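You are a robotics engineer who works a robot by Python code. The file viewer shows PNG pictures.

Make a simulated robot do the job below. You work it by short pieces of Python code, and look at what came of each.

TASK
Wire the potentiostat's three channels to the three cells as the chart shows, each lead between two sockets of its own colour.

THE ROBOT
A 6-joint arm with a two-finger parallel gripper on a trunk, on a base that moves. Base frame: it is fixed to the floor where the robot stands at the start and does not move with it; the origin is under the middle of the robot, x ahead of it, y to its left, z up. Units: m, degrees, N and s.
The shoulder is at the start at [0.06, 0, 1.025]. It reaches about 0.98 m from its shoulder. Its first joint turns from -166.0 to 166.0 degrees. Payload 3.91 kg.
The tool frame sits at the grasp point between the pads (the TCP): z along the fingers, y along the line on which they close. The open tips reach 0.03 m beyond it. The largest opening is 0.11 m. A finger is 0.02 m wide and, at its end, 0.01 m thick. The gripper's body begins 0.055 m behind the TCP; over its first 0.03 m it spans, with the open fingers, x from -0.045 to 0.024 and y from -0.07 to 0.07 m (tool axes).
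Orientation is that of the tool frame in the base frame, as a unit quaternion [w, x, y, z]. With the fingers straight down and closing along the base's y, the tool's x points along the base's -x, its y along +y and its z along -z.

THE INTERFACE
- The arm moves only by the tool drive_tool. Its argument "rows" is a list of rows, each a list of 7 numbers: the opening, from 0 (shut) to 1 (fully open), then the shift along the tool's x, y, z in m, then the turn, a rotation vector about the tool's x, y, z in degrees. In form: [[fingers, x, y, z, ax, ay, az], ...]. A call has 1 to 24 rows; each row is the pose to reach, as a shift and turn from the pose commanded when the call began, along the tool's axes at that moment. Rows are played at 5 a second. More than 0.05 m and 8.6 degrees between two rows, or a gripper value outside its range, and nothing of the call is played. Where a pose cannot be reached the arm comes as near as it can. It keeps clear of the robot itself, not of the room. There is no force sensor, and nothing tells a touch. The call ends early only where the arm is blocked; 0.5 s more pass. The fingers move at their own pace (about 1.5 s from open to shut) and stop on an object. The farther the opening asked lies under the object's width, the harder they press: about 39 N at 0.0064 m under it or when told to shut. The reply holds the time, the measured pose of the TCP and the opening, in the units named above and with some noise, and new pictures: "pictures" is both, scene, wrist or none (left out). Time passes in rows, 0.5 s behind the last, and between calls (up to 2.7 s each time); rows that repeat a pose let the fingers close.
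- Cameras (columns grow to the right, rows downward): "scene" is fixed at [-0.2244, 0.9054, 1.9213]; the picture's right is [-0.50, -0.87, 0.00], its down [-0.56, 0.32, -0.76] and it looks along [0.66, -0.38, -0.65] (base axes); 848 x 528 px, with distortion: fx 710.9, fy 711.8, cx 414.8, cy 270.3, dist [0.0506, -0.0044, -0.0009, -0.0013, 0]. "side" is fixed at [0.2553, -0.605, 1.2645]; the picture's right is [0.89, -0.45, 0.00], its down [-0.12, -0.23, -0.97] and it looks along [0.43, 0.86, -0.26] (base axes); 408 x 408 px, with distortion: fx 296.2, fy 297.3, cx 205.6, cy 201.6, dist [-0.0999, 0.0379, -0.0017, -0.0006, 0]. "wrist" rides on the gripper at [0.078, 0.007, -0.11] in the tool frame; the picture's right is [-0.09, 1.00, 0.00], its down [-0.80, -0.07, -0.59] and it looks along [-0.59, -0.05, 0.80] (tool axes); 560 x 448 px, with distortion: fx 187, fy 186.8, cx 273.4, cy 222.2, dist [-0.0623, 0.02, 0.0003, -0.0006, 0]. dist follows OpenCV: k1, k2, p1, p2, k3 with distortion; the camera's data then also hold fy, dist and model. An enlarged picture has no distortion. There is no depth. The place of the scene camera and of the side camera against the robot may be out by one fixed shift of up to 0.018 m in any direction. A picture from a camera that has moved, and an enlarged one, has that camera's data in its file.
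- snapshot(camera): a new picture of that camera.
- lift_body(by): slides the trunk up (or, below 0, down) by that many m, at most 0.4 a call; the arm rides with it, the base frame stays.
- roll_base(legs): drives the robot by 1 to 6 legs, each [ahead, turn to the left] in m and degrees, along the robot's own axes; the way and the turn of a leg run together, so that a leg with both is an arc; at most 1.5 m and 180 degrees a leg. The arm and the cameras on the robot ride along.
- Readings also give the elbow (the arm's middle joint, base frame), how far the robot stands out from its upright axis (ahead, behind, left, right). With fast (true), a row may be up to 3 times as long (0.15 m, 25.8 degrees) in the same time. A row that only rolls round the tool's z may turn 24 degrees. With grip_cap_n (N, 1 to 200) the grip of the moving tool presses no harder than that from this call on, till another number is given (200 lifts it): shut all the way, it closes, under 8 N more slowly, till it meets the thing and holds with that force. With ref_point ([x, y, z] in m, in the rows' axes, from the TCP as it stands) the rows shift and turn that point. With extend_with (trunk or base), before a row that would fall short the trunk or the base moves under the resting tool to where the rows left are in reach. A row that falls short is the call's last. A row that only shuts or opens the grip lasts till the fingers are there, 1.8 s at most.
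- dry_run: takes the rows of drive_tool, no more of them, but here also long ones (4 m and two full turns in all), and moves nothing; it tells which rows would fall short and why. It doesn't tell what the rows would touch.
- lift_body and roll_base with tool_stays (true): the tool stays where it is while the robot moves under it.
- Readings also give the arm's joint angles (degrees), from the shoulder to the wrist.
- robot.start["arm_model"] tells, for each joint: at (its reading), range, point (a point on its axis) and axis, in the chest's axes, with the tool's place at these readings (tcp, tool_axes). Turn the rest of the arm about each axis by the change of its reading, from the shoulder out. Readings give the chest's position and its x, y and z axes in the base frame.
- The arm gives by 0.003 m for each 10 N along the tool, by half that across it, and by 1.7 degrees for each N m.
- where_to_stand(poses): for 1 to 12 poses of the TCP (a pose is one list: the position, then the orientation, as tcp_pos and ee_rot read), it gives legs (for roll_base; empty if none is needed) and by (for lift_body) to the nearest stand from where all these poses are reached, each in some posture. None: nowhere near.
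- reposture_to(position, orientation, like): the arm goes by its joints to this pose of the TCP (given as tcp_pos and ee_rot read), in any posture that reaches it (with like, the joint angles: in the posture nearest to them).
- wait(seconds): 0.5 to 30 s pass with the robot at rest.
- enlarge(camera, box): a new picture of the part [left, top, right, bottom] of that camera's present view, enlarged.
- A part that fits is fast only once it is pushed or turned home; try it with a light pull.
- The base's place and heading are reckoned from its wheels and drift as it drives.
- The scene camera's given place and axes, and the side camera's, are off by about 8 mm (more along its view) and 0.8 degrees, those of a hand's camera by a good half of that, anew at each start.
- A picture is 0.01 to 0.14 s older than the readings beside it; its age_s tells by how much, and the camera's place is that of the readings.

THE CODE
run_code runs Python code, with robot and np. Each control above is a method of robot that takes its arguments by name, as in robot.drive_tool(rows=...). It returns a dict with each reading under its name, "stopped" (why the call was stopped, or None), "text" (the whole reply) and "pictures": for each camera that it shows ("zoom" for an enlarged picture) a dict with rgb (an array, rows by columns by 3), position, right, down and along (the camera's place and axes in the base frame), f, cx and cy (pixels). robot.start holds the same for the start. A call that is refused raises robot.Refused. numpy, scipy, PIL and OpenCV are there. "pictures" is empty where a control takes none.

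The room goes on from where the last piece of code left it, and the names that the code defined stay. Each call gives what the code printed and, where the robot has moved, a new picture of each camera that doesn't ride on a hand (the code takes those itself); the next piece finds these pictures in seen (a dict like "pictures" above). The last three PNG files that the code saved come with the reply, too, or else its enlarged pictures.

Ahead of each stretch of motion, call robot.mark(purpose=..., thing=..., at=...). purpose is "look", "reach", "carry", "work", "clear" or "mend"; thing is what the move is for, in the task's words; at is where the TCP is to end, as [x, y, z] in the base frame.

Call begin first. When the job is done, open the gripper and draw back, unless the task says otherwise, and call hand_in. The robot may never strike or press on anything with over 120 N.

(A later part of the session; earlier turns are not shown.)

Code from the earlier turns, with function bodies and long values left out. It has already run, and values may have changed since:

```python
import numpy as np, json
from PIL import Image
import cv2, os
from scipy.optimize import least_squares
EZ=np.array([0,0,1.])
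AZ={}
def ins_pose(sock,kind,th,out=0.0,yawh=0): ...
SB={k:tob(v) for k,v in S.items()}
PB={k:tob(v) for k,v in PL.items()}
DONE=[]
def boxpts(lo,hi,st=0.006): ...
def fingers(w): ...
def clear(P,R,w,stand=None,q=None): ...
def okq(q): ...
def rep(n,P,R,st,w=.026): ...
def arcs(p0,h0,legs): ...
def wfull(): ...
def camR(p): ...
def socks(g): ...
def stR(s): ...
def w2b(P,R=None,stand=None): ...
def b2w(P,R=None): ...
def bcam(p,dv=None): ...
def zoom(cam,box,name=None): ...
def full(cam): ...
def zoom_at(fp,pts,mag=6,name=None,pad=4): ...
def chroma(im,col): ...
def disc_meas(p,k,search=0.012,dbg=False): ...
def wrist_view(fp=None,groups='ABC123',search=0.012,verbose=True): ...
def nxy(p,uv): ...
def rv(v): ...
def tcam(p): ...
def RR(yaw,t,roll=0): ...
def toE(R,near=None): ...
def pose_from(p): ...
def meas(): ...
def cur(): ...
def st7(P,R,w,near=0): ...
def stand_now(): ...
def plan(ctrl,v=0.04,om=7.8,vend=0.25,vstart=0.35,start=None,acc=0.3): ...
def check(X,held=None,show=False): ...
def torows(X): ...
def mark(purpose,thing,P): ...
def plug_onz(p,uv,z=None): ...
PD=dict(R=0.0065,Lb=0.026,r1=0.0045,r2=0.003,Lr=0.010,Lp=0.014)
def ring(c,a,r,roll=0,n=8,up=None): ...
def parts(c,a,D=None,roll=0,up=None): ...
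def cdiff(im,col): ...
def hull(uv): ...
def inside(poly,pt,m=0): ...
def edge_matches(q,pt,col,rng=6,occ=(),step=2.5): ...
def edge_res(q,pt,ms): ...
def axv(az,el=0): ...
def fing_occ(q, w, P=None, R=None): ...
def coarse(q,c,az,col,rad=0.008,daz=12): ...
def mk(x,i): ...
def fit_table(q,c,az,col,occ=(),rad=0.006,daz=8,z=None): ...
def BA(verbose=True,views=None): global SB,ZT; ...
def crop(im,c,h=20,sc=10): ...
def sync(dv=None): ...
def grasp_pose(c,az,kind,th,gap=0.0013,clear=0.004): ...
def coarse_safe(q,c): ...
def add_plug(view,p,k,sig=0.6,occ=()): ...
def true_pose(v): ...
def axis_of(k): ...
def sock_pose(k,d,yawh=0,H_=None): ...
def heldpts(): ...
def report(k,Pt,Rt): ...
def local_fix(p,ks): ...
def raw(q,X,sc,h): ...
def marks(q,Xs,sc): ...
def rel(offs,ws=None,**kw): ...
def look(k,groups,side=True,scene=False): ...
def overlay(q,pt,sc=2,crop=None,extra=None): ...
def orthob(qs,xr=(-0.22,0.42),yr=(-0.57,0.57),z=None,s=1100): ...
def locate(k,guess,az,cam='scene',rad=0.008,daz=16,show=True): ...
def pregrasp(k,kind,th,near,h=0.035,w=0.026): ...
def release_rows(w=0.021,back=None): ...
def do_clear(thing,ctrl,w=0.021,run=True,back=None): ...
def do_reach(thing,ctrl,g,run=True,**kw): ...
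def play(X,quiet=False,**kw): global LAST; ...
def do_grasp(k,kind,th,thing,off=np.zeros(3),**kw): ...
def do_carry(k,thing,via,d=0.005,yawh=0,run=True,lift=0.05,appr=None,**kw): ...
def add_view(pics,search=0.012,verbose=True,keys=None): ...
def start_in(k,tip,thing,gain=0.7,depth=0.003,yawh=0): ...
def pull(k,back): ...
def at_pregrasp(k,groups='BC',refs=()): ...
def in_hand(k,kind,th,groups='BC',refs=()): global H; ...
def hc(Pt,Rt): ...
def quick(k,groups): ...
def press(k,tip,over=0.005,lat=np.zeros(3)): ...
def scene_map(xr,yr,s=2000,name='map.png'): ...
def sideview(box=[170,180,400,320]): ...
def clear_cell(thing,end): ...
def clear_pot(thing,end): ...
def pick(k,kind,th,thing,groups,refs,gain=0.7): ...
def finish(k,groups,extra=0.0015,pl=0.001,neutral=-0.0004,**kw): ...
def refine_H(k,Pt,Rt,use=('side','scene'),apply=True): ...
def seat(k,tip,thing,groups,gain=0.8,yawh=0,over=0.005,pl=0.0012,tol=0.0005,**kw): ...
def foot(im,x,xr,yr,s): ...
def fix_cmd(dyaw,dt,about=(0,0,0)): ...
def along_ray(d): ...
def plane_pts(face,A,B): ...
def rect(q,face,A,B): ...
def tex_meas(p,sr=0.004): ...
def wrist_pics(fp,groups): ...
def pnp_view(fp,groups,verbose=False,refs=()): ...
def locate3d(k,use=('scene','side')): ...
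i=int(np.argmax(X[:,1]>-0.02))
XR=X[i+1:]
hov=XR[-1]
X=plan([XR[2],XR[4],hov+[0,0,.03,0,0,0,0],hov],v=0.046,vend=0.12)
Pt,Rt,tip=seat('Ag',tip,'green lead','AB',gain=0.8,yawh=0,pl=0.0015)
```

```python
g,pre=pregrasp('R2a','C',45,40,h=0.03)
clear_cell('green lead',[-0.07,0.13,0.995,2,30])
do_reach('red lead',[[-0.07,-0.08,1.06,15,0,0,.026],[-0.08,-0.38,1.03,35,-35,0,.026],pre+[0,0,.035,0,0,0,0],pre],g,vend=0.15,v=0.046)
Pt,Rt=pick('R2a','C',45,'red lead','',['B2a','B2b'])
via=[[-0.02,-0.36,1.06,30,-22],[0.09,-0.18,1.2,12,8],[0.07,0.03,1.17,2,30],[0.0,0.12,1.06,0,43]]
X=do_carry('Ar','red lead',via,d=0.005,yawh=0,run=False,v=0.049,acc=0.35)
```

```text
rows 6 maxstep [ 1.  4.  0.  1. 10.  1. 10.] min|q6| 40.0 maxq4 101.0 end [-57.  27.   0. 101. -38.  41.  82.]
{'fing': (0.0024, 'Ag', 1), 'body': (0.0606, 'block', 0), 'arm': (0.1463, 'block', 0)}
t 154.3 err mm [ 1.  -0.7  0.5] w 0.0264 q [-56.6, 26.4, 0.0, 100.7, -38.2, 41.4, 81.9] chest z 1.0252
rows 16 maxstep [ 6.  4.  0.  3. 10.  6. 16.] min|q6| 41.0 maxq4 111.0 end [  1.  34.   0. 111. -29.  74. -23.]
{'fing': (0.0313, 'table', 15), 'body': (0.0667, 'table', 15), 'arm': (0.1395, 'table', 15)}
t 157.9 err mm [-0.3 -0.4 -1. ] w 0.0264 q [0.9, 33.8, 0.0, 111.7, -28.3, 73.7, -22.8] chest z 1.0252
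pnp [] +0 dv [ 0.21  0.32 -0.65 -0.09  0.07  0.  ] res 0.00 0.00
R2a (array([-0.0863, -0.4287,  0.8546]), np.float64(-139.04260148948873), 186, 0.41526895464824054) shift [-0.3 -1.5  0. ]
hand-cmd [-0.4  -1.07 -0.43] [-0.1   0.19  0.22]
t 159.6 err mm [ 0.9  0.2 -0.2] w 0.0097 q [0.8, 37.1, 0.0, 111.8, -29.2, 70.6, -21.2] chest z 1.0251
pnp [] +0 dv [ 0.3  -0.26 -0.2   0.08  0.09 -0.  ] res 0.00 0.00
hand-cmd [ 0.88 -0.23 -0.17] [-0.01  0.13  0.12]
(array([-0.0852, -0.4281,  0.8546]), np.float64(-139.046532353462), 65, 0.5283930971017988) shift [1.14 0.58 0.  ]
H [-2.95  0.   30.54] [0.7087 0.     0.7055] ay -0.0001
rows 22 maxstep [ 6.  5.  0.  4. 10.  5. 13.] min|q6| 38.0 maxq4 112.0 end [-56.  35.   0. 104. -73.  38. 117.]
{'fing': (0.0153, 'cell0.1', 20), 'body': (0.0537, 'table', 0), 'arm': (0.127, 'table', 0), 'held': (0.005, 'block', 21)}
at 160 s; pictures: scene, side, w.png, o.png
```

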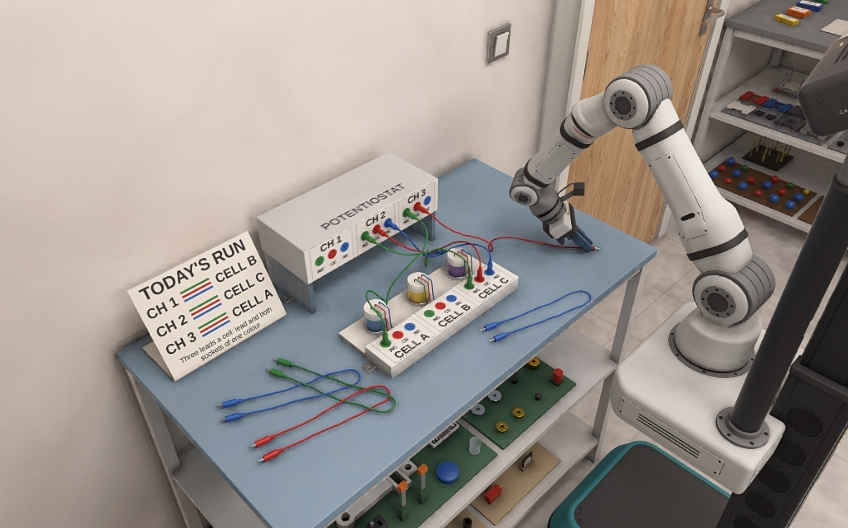

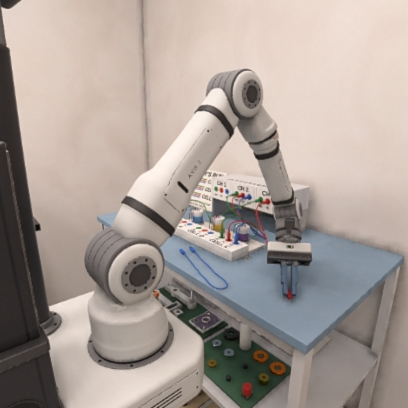

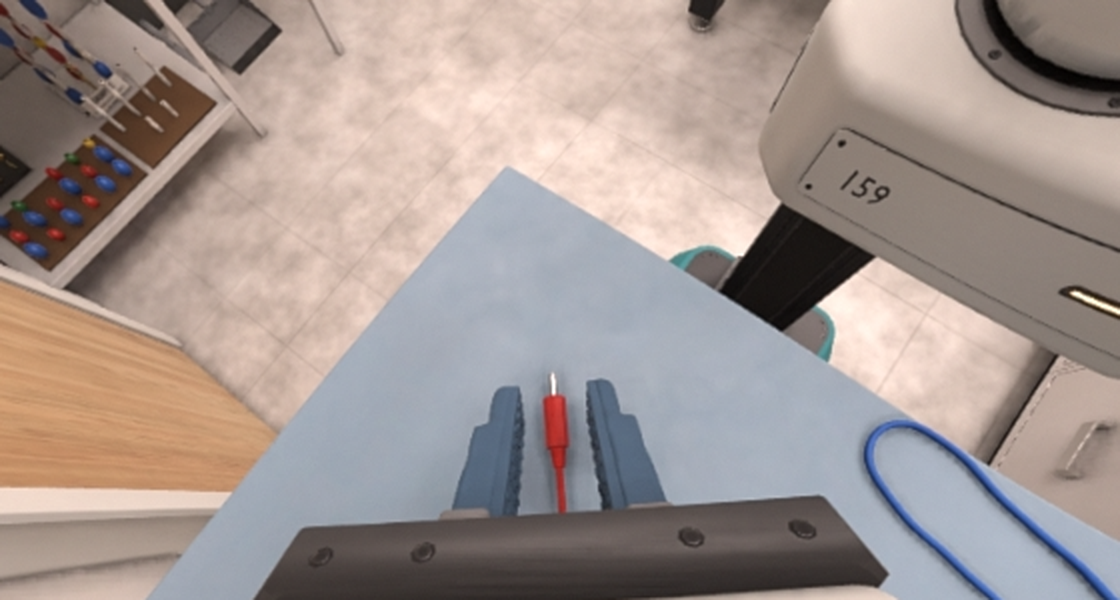

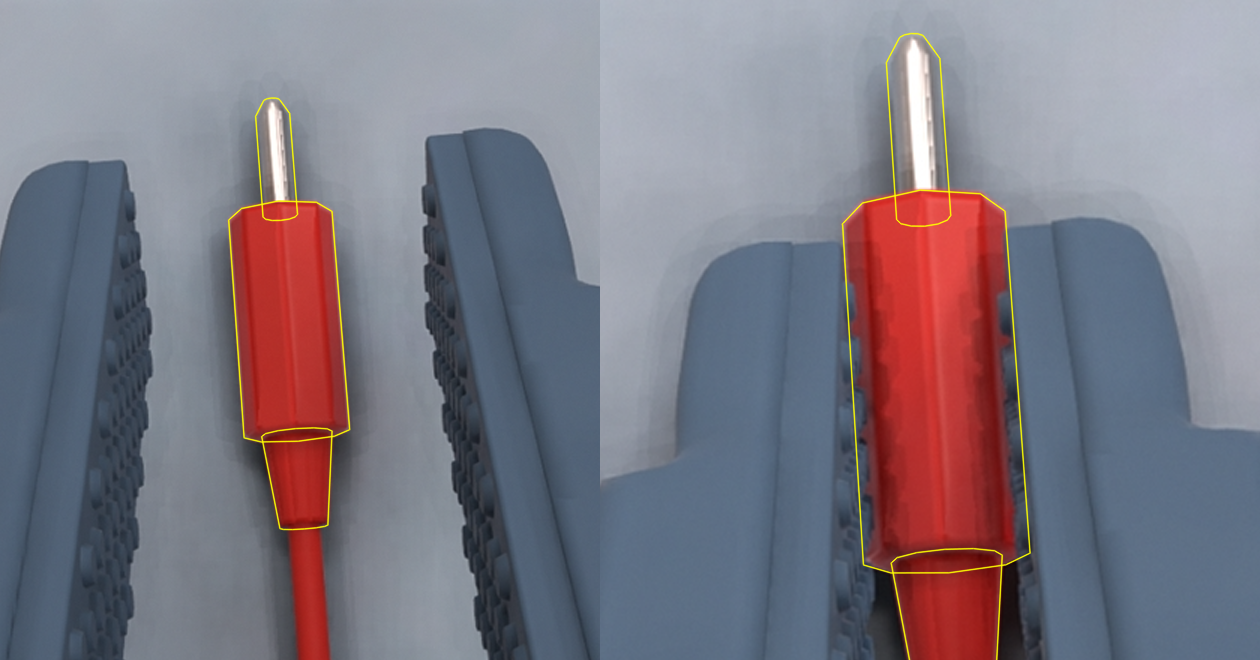

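```python
X=do_carry('Ar','red lead',via,d=0.005,yawh=0,v=0.047,acc=0.35)
Pt,Rt,tip=look('Ar','AB',scene=False); hc(Pt,Rt); zoom('scene',[300,170,540,380],'o2')
```

```text
rows 22 maxstep [ 6.  5.  0.  4. 10.  5. 13.] min|q6| 38.0 maxq4 112.0 end [-56.  35.   0. 104. -73.  38. 117.]
{'fing': (0.0153, 'cell0.1', 20), 'body': (0.0537, 'table', 0), 'arm': (0.127, 'table', 0), 'held': (0.005, 'block', 21)}
t 164.3 err mm [-0.8 -0.9 -0.9] w 0.0097 q [-56.3, 34.4, 0.0, 104.2, -73.2, 38.2, 116.6] chest z 1.0251
pnp ['Ar', 'Ab', 'Bg', 'Br', 'Bb'] +16 dv [-0.6  -0.24 -1.34 -0.28 -0.34 -1.36] res 0.39 0.15
Ar tip-socket mm [-0.88  0.18  4.11] axis [-0.0034  0.0027 -1.    ]
side shift px [0.51 0.34] 3
   hand-cmd [-0.73  0.04 -0.81] [ 0.04 -0.2   0.15]
at 165 s; pictures: scene, side, o.png, o2.png
```

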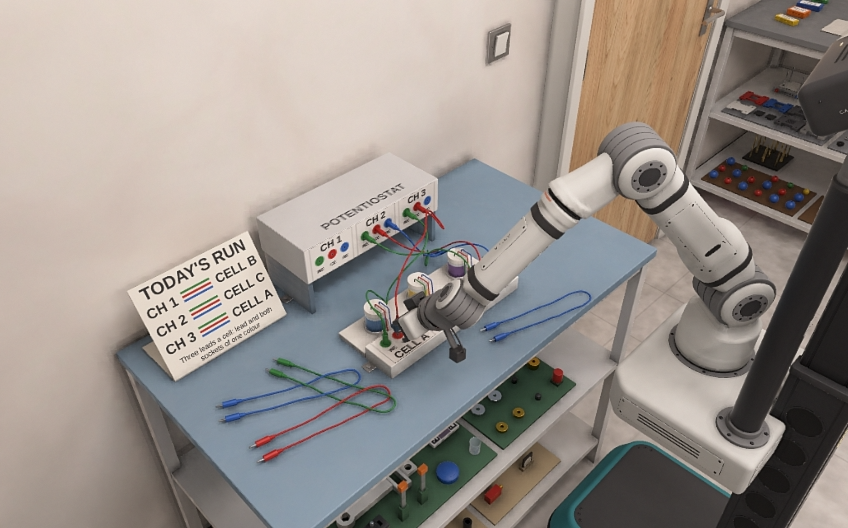

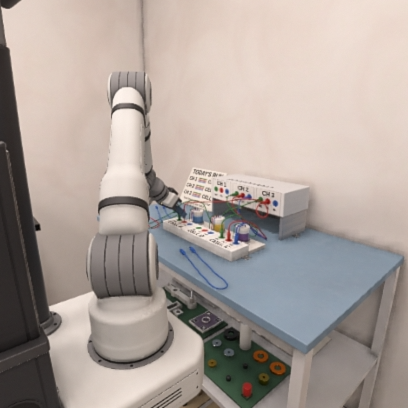

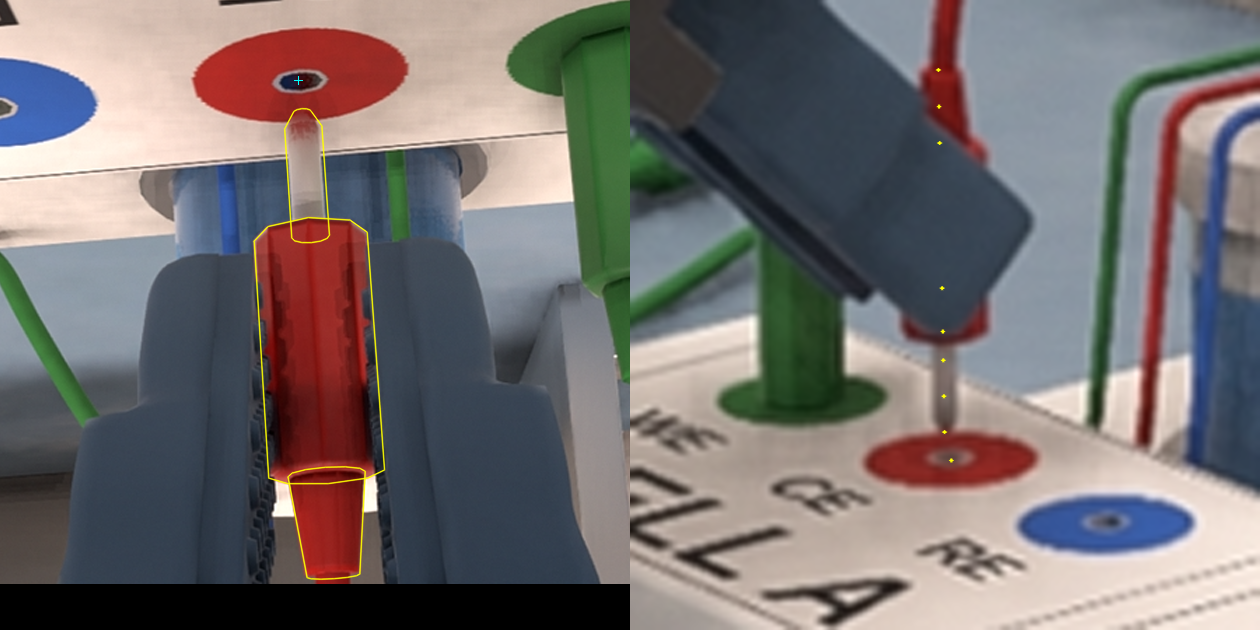

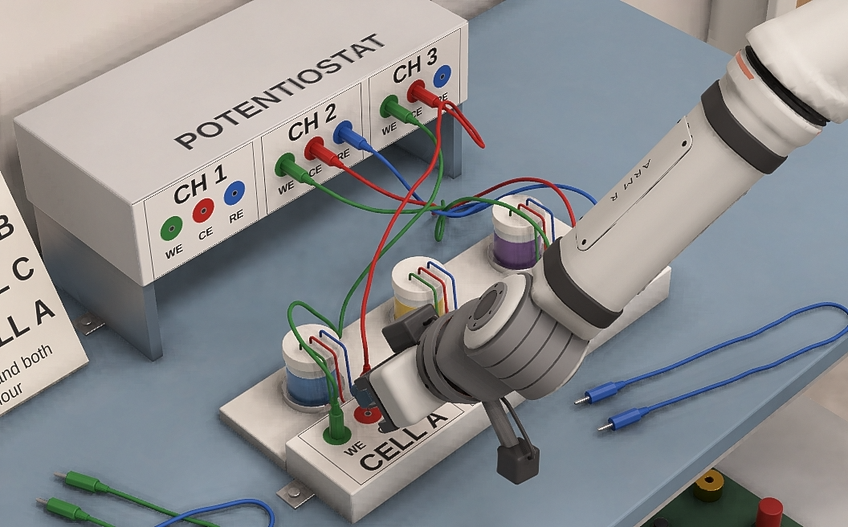

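```python
Pt,Rt,tip=seat('Ar',tip,'red lead','AB',gain=0.6,yawh=0,pl=0.0015)
c=SB['3r']+[-0.05,-0.01,-0.02]
a=zoom_at(full('scene'),[c]); b=zoom_at(full('side'),[c])
Image.fromarray(np.hstack([a['rgb'][:,150:700],cv2.resize(b['rgb'],(527,527),interpolation=cv2.INTER_CUBIC)])).save('o2.png')
for k in ['B2a','B2b']: locate(k,PB[k],AZ[k],show=False,rad=0.004,daz=4)
```

```text
pnp ['Ar', 'Ab', 'Bg', 'Br', 'Bb'] +16 dv [-0.69 -0.27 -1.33 -0.27 -0.25 -1.52] res 0.44 0.17
Ar tip-socket mm [-0.71  0.04  4.32] axis [-0.0038  0.0028 -1.    ]
t 165.8 err mm [1.  0.1 2.2] w 0.0097 q [-56.2, 35.1, 0.0, 104.2, -73.8, 37.9, 117.4] chest z 1.0252
pnp ['Ar', 'Ab', 'Bg', 'Br', 'Bb'] +16 dv [ 0.95 -0.5  -0.41 -0.48  1.35 -1.74] res 0.38 0.18
Ar tip-socket mm [ 0.22  0.11 -1.83] axis [-0.0056  0.0028 -1.    ]
   hand-cmd [-0.05  0.11  1.41] [-0.04 -0.32  0.16]
t 167.1 err mm [ 0.5 -0.1  6.5] w 0.0097 q [-56.4, 36.5, 0.0, 104.6, -77.3, 38.1, 121.4] chest z 1.0242
pnp ['Ab', 'Bg', 'Br', 'Bb'] +9 dv [-0.65 -1.37 -0.72  0.18  0.32 -1.42] res 0.75 0.23
Ar tip-socket mm [  0.14   0.13 -13.69] axis [ 0.0109  0.0046 -0.9999]
   hand-cmd [-0.78  0.12  6.12] [-0.1   0.62  0.27]
t 167.7 err mm [ 0.9  0.  -1.3] w 0.0097 q [-56.3, 36.2, 0.0, 104.5, -76.0, 37.8, 120.0] chest z 1.0244
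pnp ['Ab', 'Bg', 'Br', 'Bb'] +15 dv [-0.17 -0.9   0.4  -0.55  0.44 -1.78] res 0.44 0.19
Ar tip-socket mm [ -0.03   0.12 -13.69] axis [-0.0003  0.0025 -1.    ]
side shift px [0.51 0.35] 3
   hand-cmd [-0.44  0.18 -1.74] [-0.02 -0.02  0.14]
SEATED Ar
B2a scene (array([-0.0979, -0.0537,  0.8546]), np.float64(74.25938746726527), 78, 0.31850249387758983)
B2b scene (array([-0.1325, -0.0439,  0.8546]), np.float64(74.1846013675075), 78, 0.270696594840749)
at 168 s; pictures: scene, side, o.png, o2.png
```

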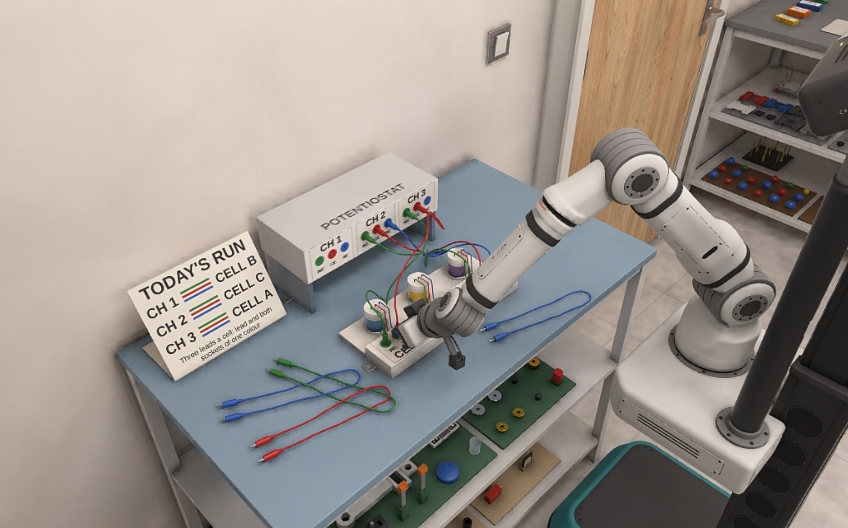

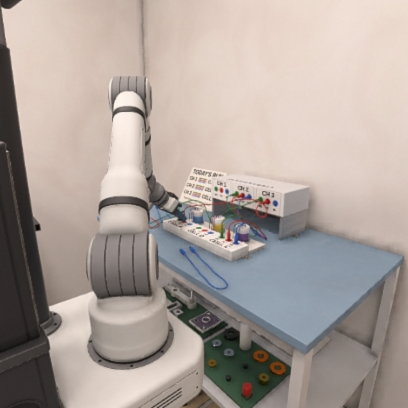

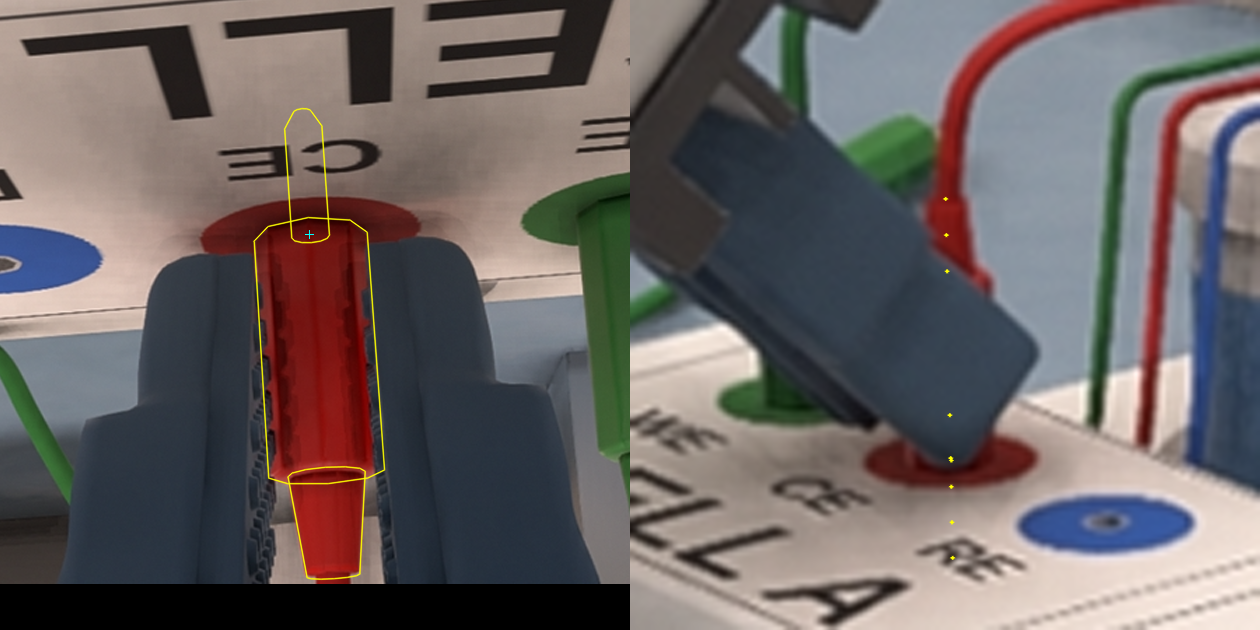

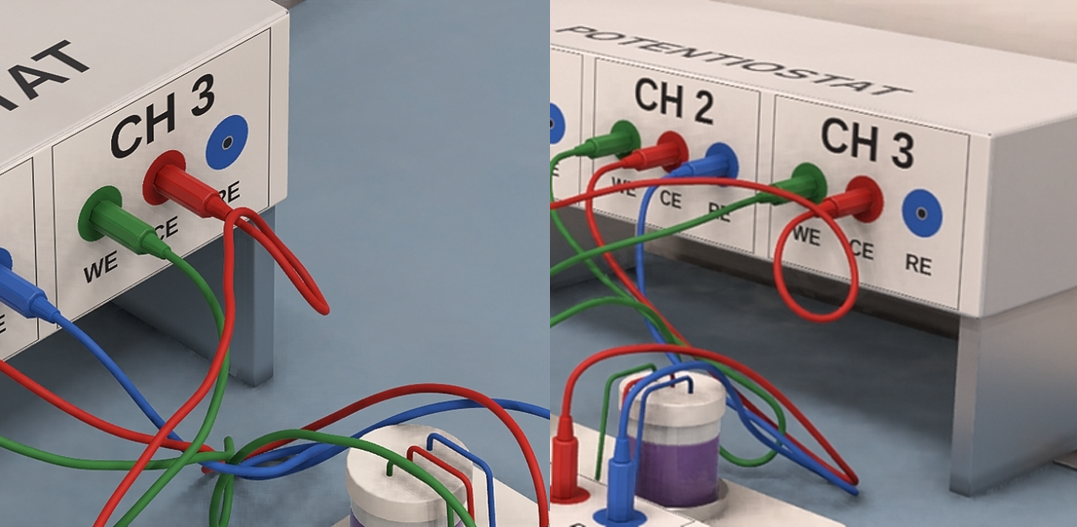

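```python
for k in ['B2a','B2b']:
    for th in (30,33,35,38,42): rep(k+str(th),*grasp_pose(PB[k],AZ[k],'C',th),stand_now())
for th in (33,35): rep('Ab',*ins_pose(SB['Ab'],'C',th,-0.0,0),stand_now(),.013)
```

```text
B2a30 (array([-25,  21, 136,  84,  22,  51]), True) {'fing': (0.0013, 'table'), 'body': (0.021, 'block'), 'arm': (0.1193, 'Cb')}
B2a33 (array([-23,  22, 137,  92,  25,  42]), True) {'fing': (0.0013, 'table'), 'body': (0.0171, 'block'), 'arm': (0.1175, 'Cb')}
B2a35 (array([-22,  22, 138,  97,  27,  37]), True) {'fing': (0.0013, 'table'), 'body': (0.0144, 'block'), 'arm': (0.1159, 'block')}
B2a38 (array([-21,  23, 139, 102,  30,  31]), True) {'fing': (0.0013, 'table'), 'body': (0.0103, 'block'), 'arm': (0.1109, 'block')}
B2a42 (array([-20,  24, 140, 107,  35,  24]), True) {'fing': (0.0013, 'table'), 'body': (0.0046, 'block'), 'arm': (0.1039, 'block')}
B2b30 (array([-29,  19, 140,  94,  21,  45]), True) {'fing': (0.0013, 'table'), 'body': (0.0377, 'block'), 'arm': (0.1395, 'block')}
B2b33 (array([-27,  19, 141, 102,  24,  36]), True) {'fing': (0.0013, 'table'), 'body': (0.0362, 'block'), 'arm': (0.136, 'block')}
B2b35 (array([-27,  20, 142, 106,  26,  31]), True) {'fing': (0.0013, 'table'), 'body': (0.0354, 'block'), 'arm': (0.1334, 'block')}
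B2b38 (array([-25,  20, 143, 111,  29,  25]), True) {'fing': (0.0013, 'table'), 'body': (0.0344, 'block'), 'arm': (0.1277, 'table')}
B2b42 (array([-24,  22, 145, 116,  35,  18]), True) {'fing': (0.0013, 'table'), 'body': (0.0334, 'block'), 'arm': (0.1176, 'table')}
Ab (array([-57,  36, 114, -99,  46, 144]), True) {'fing': (0.004, 'block'), 'body': (0.0316, 'table'), 'arm': (0.1118, 'table')}
Ab (array([-57,  35, 113, -96,  44, 141]), True) {'fing': (0.004, 'block'), 'body': (0.0372, 'table'), 'arm': (0.1184, 'table')}
at 168 s; pictures: none, as the robot has not moved
```

```python
g,pre=pregrasp('B2a','C',35,-105,h=0.03)
clear_cell('red lead',[-0.065,0.11,0.99,-6,30])
ctrl=[[-0.09,0.04,1.02,-45,8,0,.026],[-0.105,-0.05,0.99,-92,-22,0,.026],pre+[0,0,.025,0,0,0,0],pre]
do_reach('blue lead',ctrl,g,vend=0.15)
Pt,Rt=pick('B2a','C',35,'blue lead','BC',['B2b'])
via=[[-0.09,-0.03,0.99,-78,-8],[-0.05,0.06,1.02,-25,30],[-0.025,0.088,1.0,-4,50]]
X=do_carry('Ab','blue lead',via,d=0.005,yawh=0,run=False)
```

```text
rows 6 maxstep [ 1.  3.  0.  1. 13.  2. 11.] min|q6| 38.0 maxq4 105.0 end [-56.  26.   0. 102. -39.  45.  90.]
{'fing': (0.0033, 'Ar', 1), 'body': (0.0606, 'block', 0), 'arm': (0.1463, 'block', 0)}
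t 169.8 err mm [-1.6 -0.1  0. ] w 0.0263 q [-56.0, 26.4, 0.0, 101.6, -39.5, 44.4, 90.0] chest z 1.0246
rows 18 maxstep [ 3.  2.  0.  5. 16.  5. 14.] min|q6| 27.0 maxq4 137.0 end [-22.  17.   0. 137.  86.  27.  49.]
{'fing': (0.0185, 'block', 17), 'body': (0.0444, 'block', 17), 'arm': (0.1385, 'Cb', 17)}
t 173.8 err mm [-0.7 -0.6 -0.6] w 0.0263 q [-22.5, 17.4, 0.0, 137.0, 87.1, 26.3, 48.0] chest z 1.0247
pnp ['Bg', 'Br', 'Bb', 'B2b'] +11 dv [ 0.68 -0.24  1.    0.23 -0.06  0.45] res 0.54 0.22
B2a (array([-0.0979, -0.0537,  0.8546]), np.float64(74.12891670326255), 183, 0.4727089505660088) shift [-0.1  0.   0. ]
hand-cmd [ 0.09  0.12 -0.56] [-0.2  -0.09  0.3 ]
t 175.7 err mm [ 1.  -1.1  0.8] w 0.01 q [-22.4, 21.8, 0.0, 137.6, 96.9, 26.5, 36.9] chest z 1.0246
pnp ['Bg', 'Br', 'Bb', 'B2b'] +11 dv [ 0.45 -0.04 -0.24  0.99 -0.08  0.92] res 0.79 0.26
hand-cmd [-0.03 -0.67  0.59] [-0.04 -0.09  0.31]
(array([-0.0976, -0.0537,  0.8546]), np.float64(73.97494942758875), 78, 0.6619701665150579) shift [0.28 0.02 0.  ]
H [-1.   -0.   31.79] [0.8183 0.     0.5748] ay 0.0021
rows 21 maxstep [ 3.  3.  0.  5. 23.  5. 20.] min|q6| 26.0 maxq4 138.0 end [-57.  33.   0. 113. -94.  44. 137.]
{'fing': (0.0156, 'table', 0), 'body': (0.0292, 'block', 0), 'arm': (0.1266, 'Cb', 0), 'held': (0.005, 'block', 20)}
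at 176 s; pictures: scene, side, w.png, o.png
```

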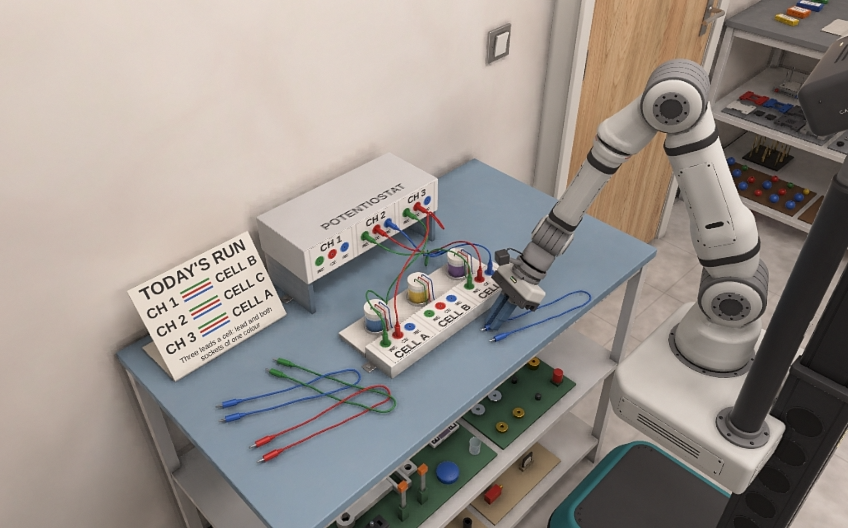

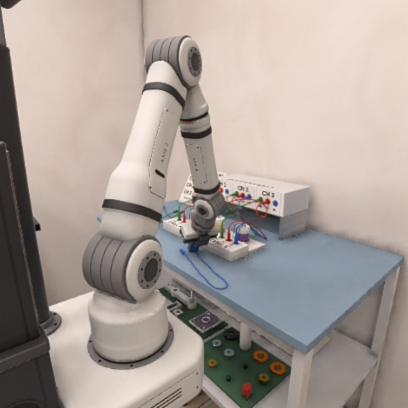

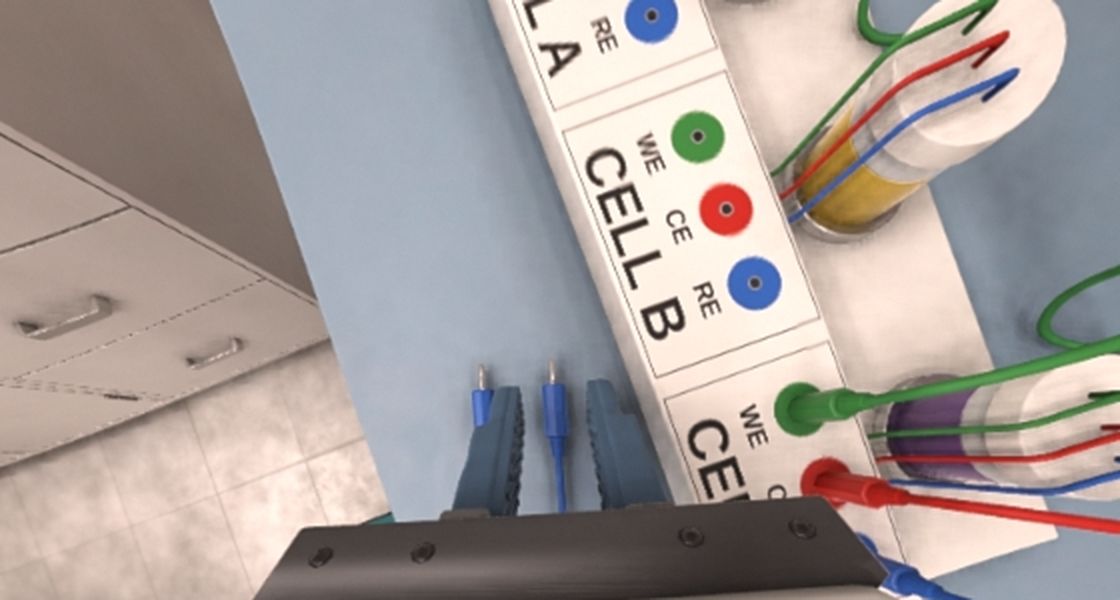

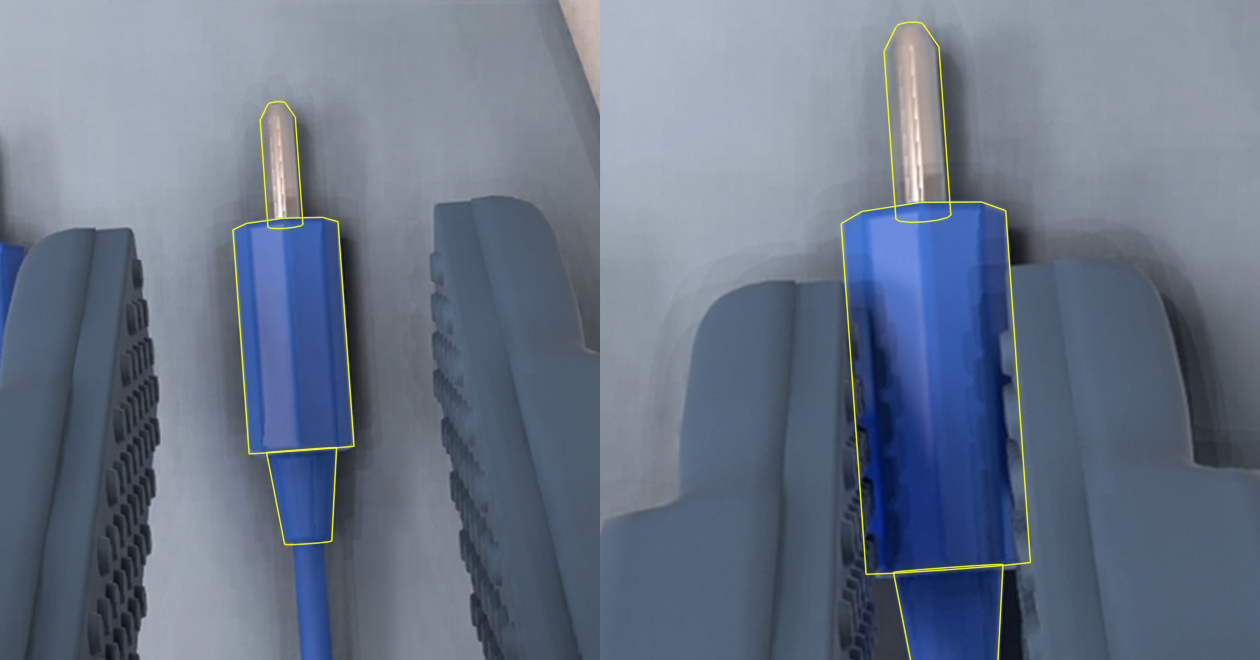

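```python
X=do_carry('Ab','blue lead',via,d=0.005,yawh=0)
Pt,Rt,tip=look('Ab','AB12',scene=False); hc(Pt,Rt); zoom('scene',[340,210,620,400],'o2'); sideview([140,170,300,310])
```

```text
rows 21 maxstep [ 3.  3.  0.  5. 23.  5. 20.] min|q6| 26.0 maxq4 138.0 end [-57.  33.   0. 113. -94.  44. 137.]
{'fing': (0.0156, 'table', 0), 'body': (0.0292, 'block', 0), 'arm': (0.1266, 'Cb', 0), 'held': (0.005, 'block', 20)}
t 180.3 err mm [ 1.7 -0.4  1.2] w 0.01 q [-56.6, 33.3, 0.0, 112.7, -93.3, 43.8, 137.0] chest z 1.0247
pnp ['Ab', 'Bg', 'Br', 'Bb'] +16 dv [-0.58  0.27 -0.95 -1.36 -0.43 -0.59] res 0.84 0.27
Ab tip-socket mm [0.4  0.51 4.77] axis [-0.0029  0.0013 -1.    ]
side shift px [0.49 0.28] 3
   hand-cmd [ 0.53  0.58 -0.16] [-0.27 -0.17  0.07]
at 180 s; pictures: scene, side, o.png, o2.png, side.png
```

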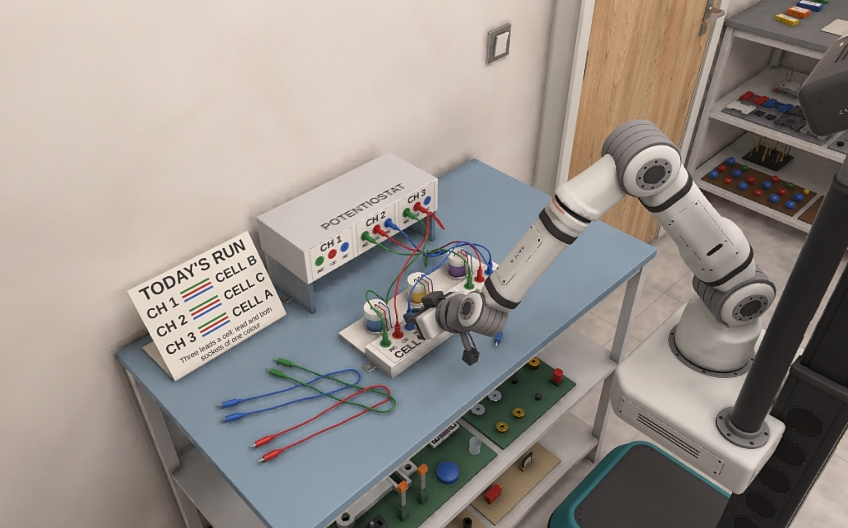

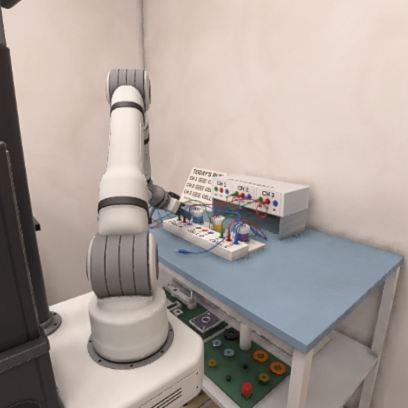

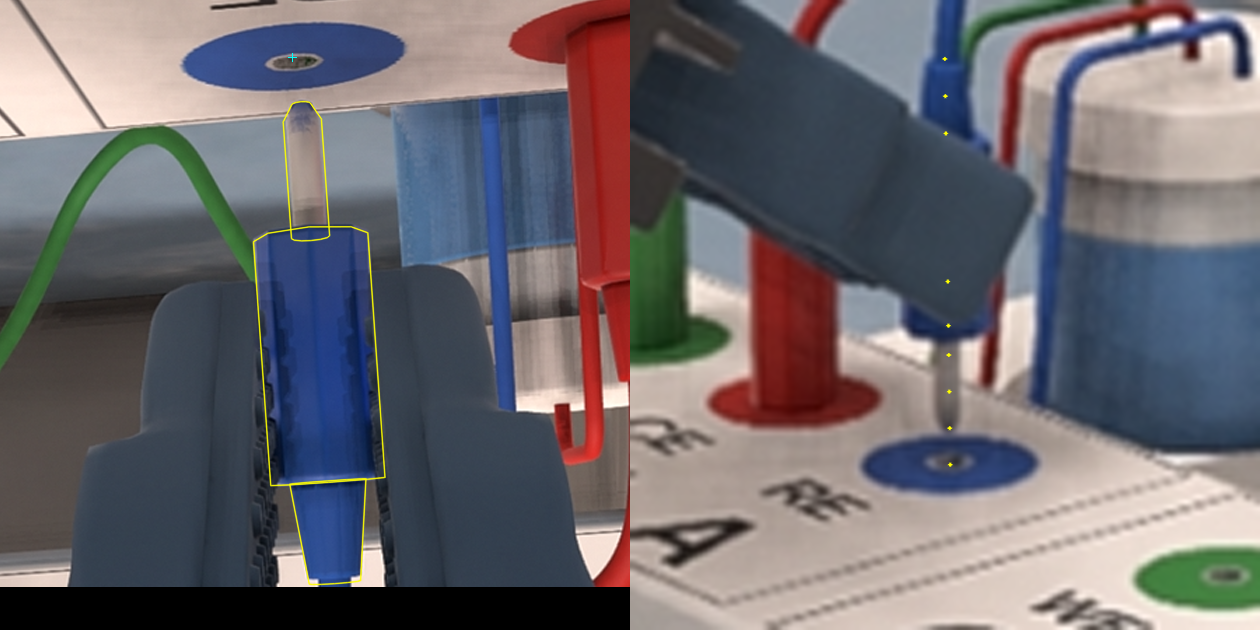

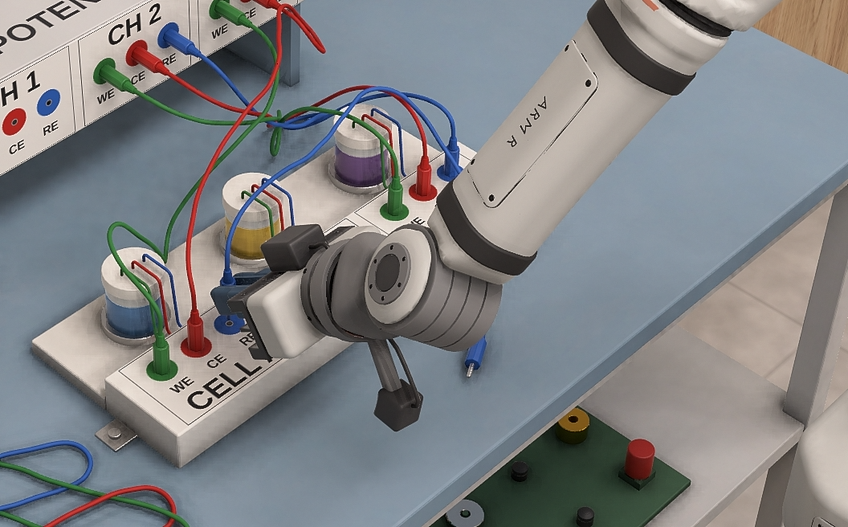

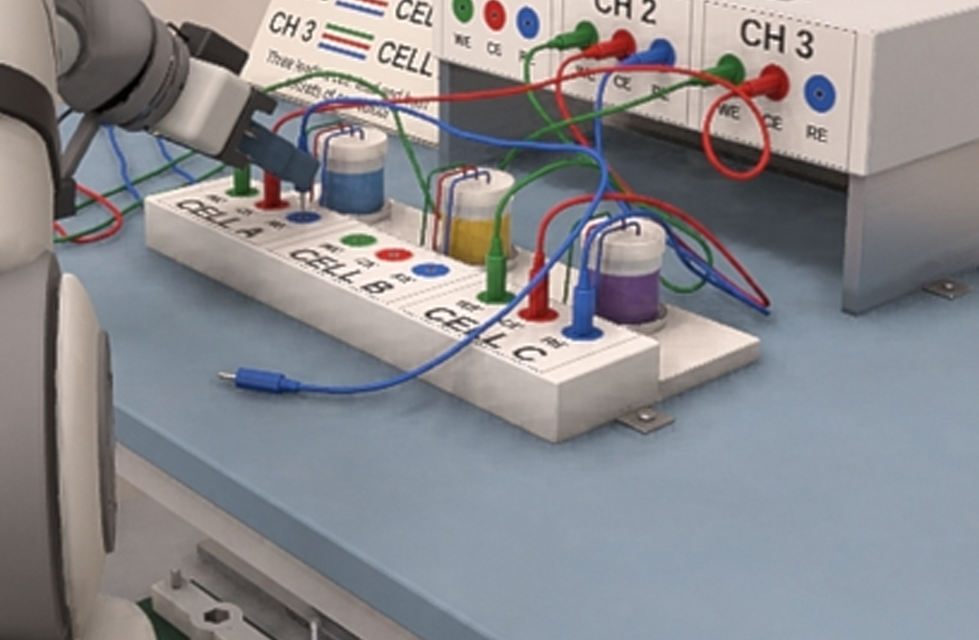

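```python
along_ray(-0.0005)
Pt,Rt,tip=quick('Ab','AB')
Pt,Rt,tip=seat('Ab',tip,'blue lead','AB12',gain=0.7,yawh=0,pl=0.0015)
scene_map((-0.22,0.1),(-0.25,0.2),2000); sideview([140,170,300,310])
```

```text
pnp ['Ab', 'Bg', 'Br', 'Bb'] +15 dv [-0.63  0.3  -0.96 -1.16 -0.13 -0.55] res 0.91 0.29
Ab tip-socket mm [-0.11  0.53  4.82] axis [-0.0031  0.0013 -1.    ]
pnp ['Ab', 'Bg', 'Br', 'Bb'] +17 dv [-0.59  0.27 -0.95 -1.37 -0.4  -0.58] res 0.81 0.28
Ab tip-socket mm [-0.09  0.53  4.82] axis [-0.0029  0.0013 -1.    ]
t 181.3 err mm [1.3 1.5 1.2] w 0.01 q [-56.7, 34.2, 0.0, 112.9, -94.8, 44.0, 139.0] chest z 1.0247
pnp ['Ab', 'Bg', 'Br'] +11 dv [-0.09 -0.17 -0.14  0.46 -0.12 -1.06] res 0.82 0.28
Ab tip-socket mm [-0.31  0.05 -3.3 ] axis [ 0.0015  0.0032 -1.    ]
   hand-cmd [0.04 0.4  0.43] [-0.3   0.08  0.18]
t 182.8 err mm [ 1.3 -0.   6.5] w 0.01 q [-56.7, 35.6, 0.0, 113.3, -97.6, 44.6, 142.3] chest z 1.024
pnp [] +3 dv [-0.79 -0.95 -0.39  0.63 -0.88 -0.11] res 0.93 0.49
Ab tip-socket mm [  0.68  -0.2  -13.54] axis [ 0.0159  0.0075 -0.9998]
   hand-cmd [ 0.24 -0.13  5.31] [-0.03  0.91  0.43]
t 183.4 err mm [ 1.7  0.1 -0.1] w 0.0096 q [-56.6, 35.2, 0.0, 113.3, -96.6, 44.0, 141.2] chest z 1.0249
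pnp [] +6 dv [ 0.57 -0.56 -1.3   0.19 -0.89 -0.04] res 0.90 0.32
Ab tip-socket mm [ -0.21   0.09 -13.49] axis [ 0.0039  0.0061 -1.    ]
side shift px [0.49 0.27] 3
   hand-cmd [-0.11  0.22 -1.28] [-0.03  0.22  0.35]
SEATED Ab
at 183 s; pictures: scene, side, o.png, map.png, side.png
```

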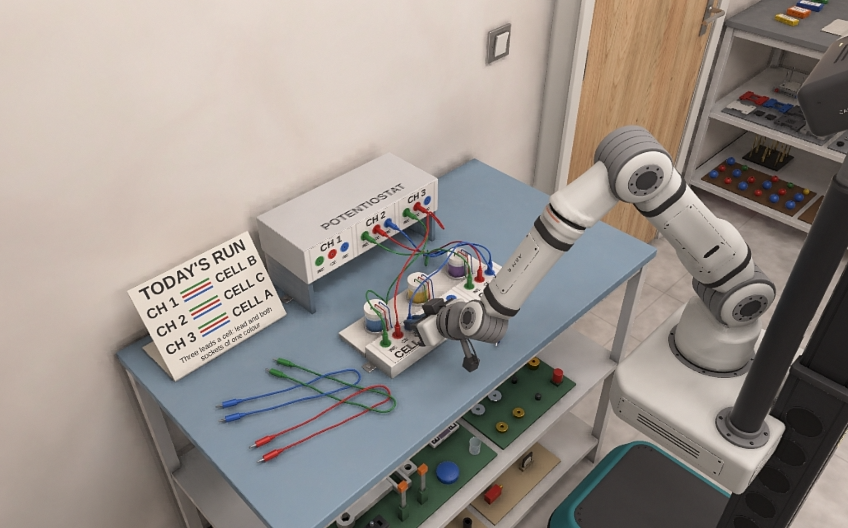

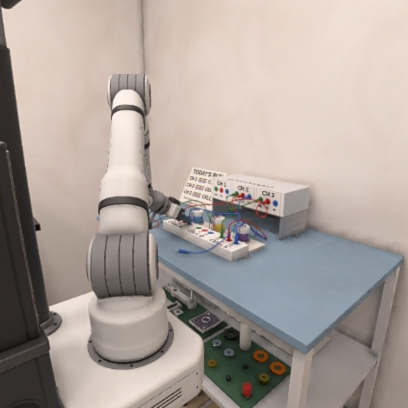

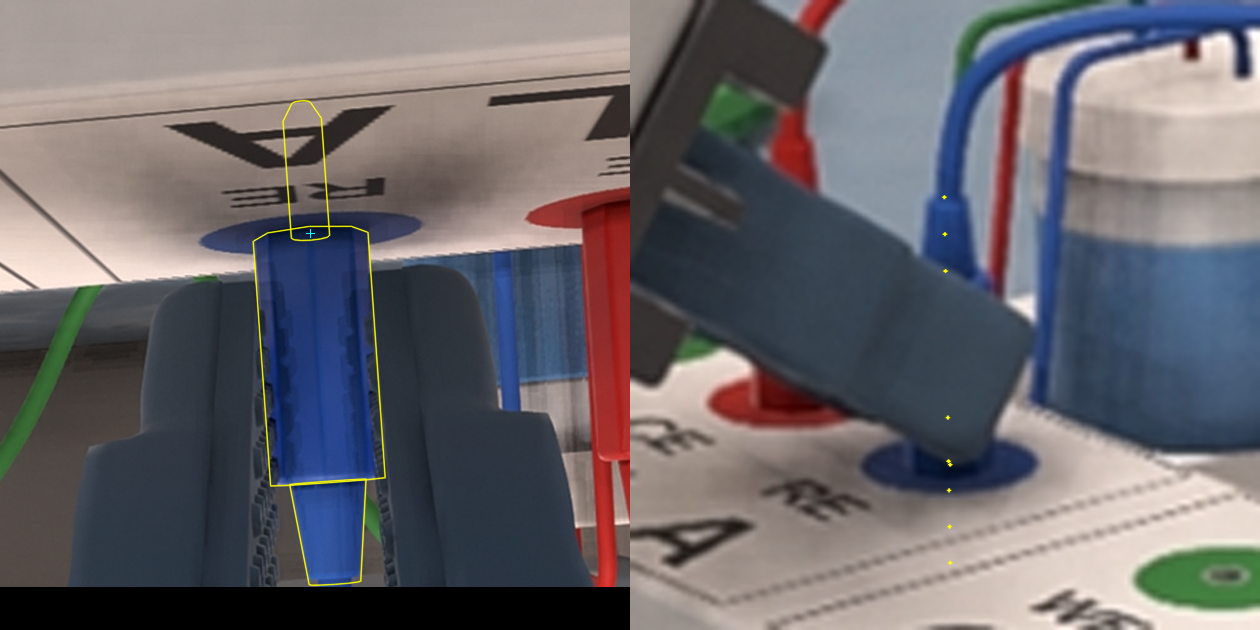

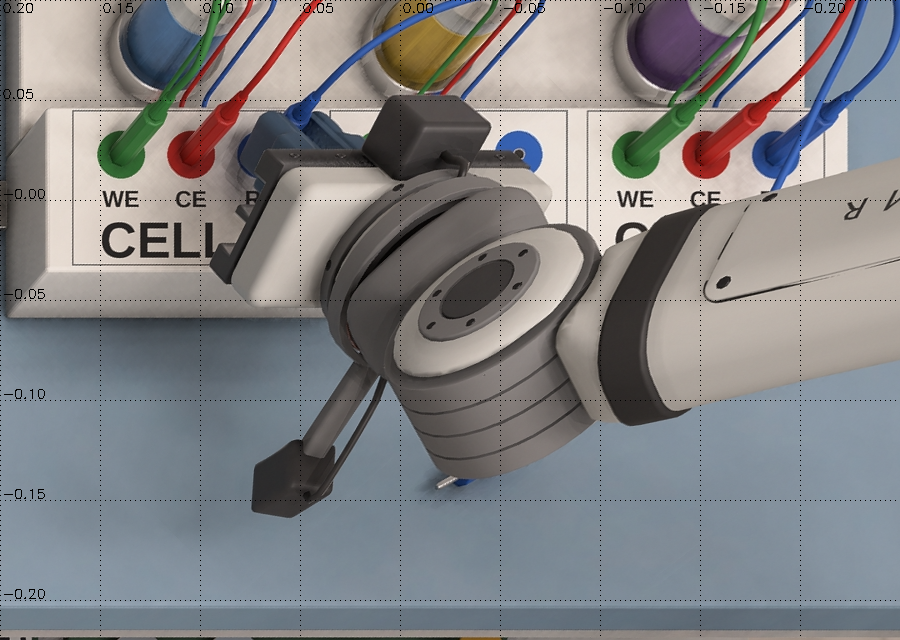

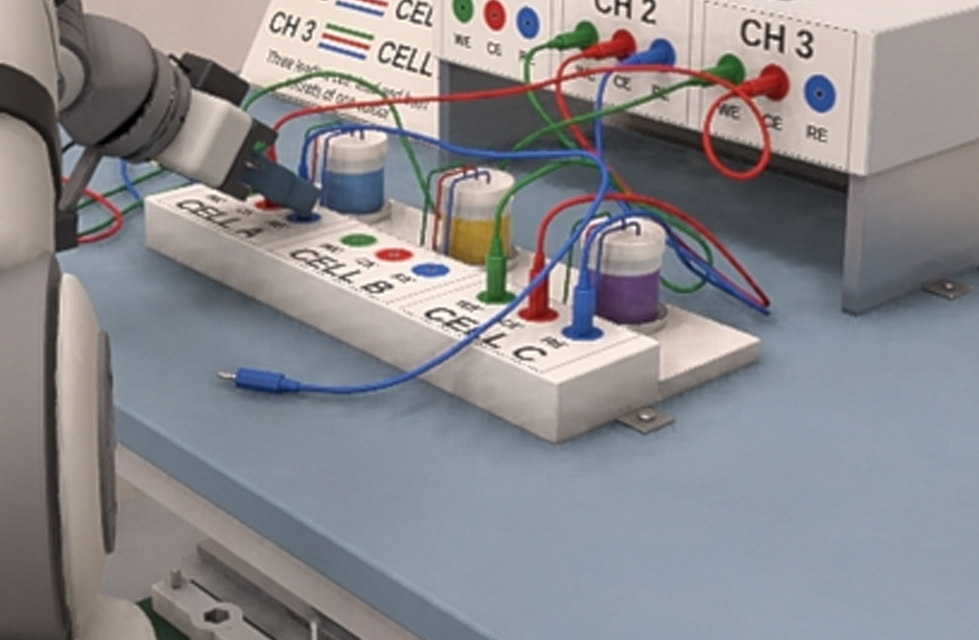

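```python
clear_cell('blue lead',[-0.085,0.07,0.99,6,30])
def seated_check(ks,cams_=('scene','side')):
    fps={c:full(c) for c in cams_}; out={}
    for k in ks:
        ax=axis_of(k); c0=SB[k]-ax*(PD['Lb']/2); up=np.array([-1.,0,0]) if k[0] in 'ABC' else EZ; res=[]
        for c in cams_:
            q=bcam(zoom_at(fps[c],[c0])); d=np.zeros(1)
            def g(d):
                pt=parts(c0-ax*d[0],ax,up=up); pt['pin']=ring(SB[k],ax,0.013,n=12,up=up); return pt
            try:
                for rng in (4,3):
                    ms=edge_matches(q,g(d),k[1],rng,step=1.5)
                    s=least_squares(lambda x:edge_res(q,g(x),ms)+np.array([m[4]@x[1:]*1e3 for m in ms]) if False else edge_res(q,g(x),ms),d,loss='soft_l1',x_scale=1e-3); d=s.x
                res.append('%s %+.1f (n%d)'%(c,d[0]*1e3,len(ms)))
            except Exception as e: res.append(c+' -')
        print(k,'stands out mm:',res)
seated_check(DONE)
locate('B2b',(-0.133,-0.043),118,rad=0.008,daz=16); locate3d('B2b')
```

```text
rows 7 maxstep [ 1.  4.  0.  1. 14.  4. 16.] min|q6| 33.0 maxq4 115.0 end [-54.  19.   0. 113. -42.  34.  82.]
{'fing': (0.0031, 'Ab', 0), 'body': (0.0398, 'table', 0), 'arm': (0.121, 'table', 0)}
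t 185.9 err mm [ 1.  -0.6  0.4] w 0.0258 q [-53.7, 19.3, 0.0, 113.4, -42.3, 33.6, 81.8] chest z 1.0251
Cb stands out mm: ['scene +0.0 (n0)', 'side -1.8 (n54)']
2b stands out mm: ['scene -0.4 (n70)', 'side -0.5 (n17)']
Cr stands out mm: ['scene +0.0 (n0)', 'side -2.4 (n46)']
2r stands out mm: ['scene -0.6 (n50)', 'side -1.5 (n21)']
Cg stands out mm: ['scene +0.0 (n0)', 'side -0.8 (n55)']
2g stands out mm: ['scene -0.8 (n67)', 'side -2.7 (n21)']
3g stands out mm: ['scene -0.5 (n66)', 'side -2.2 (n10)']
3r stands out mm: ['scene -0.6 (n64)', 'side +0.8 (n18)']
Ag stands out mm: ['scene -0.3 (n54)', 'side -0.9 (n40)']
Ar stands out mm: ['scene -0.2 (n48)', 'side -1.1 (n52)']
Ab stands out mm: ['scene -0.1 (n58)', 'side -1.1 (n46)']
B2b scene (array([-0.131 , -0.0413,  0.8546]), np.float64(119.03242844141643), 62, 0.45914471845082794)
B2b 3d [ 0.09 -0.15 -0.13] az 119.1 pitch 0.3 [79, 58]
at 186 s; pictures: scene, side, loc.png
```

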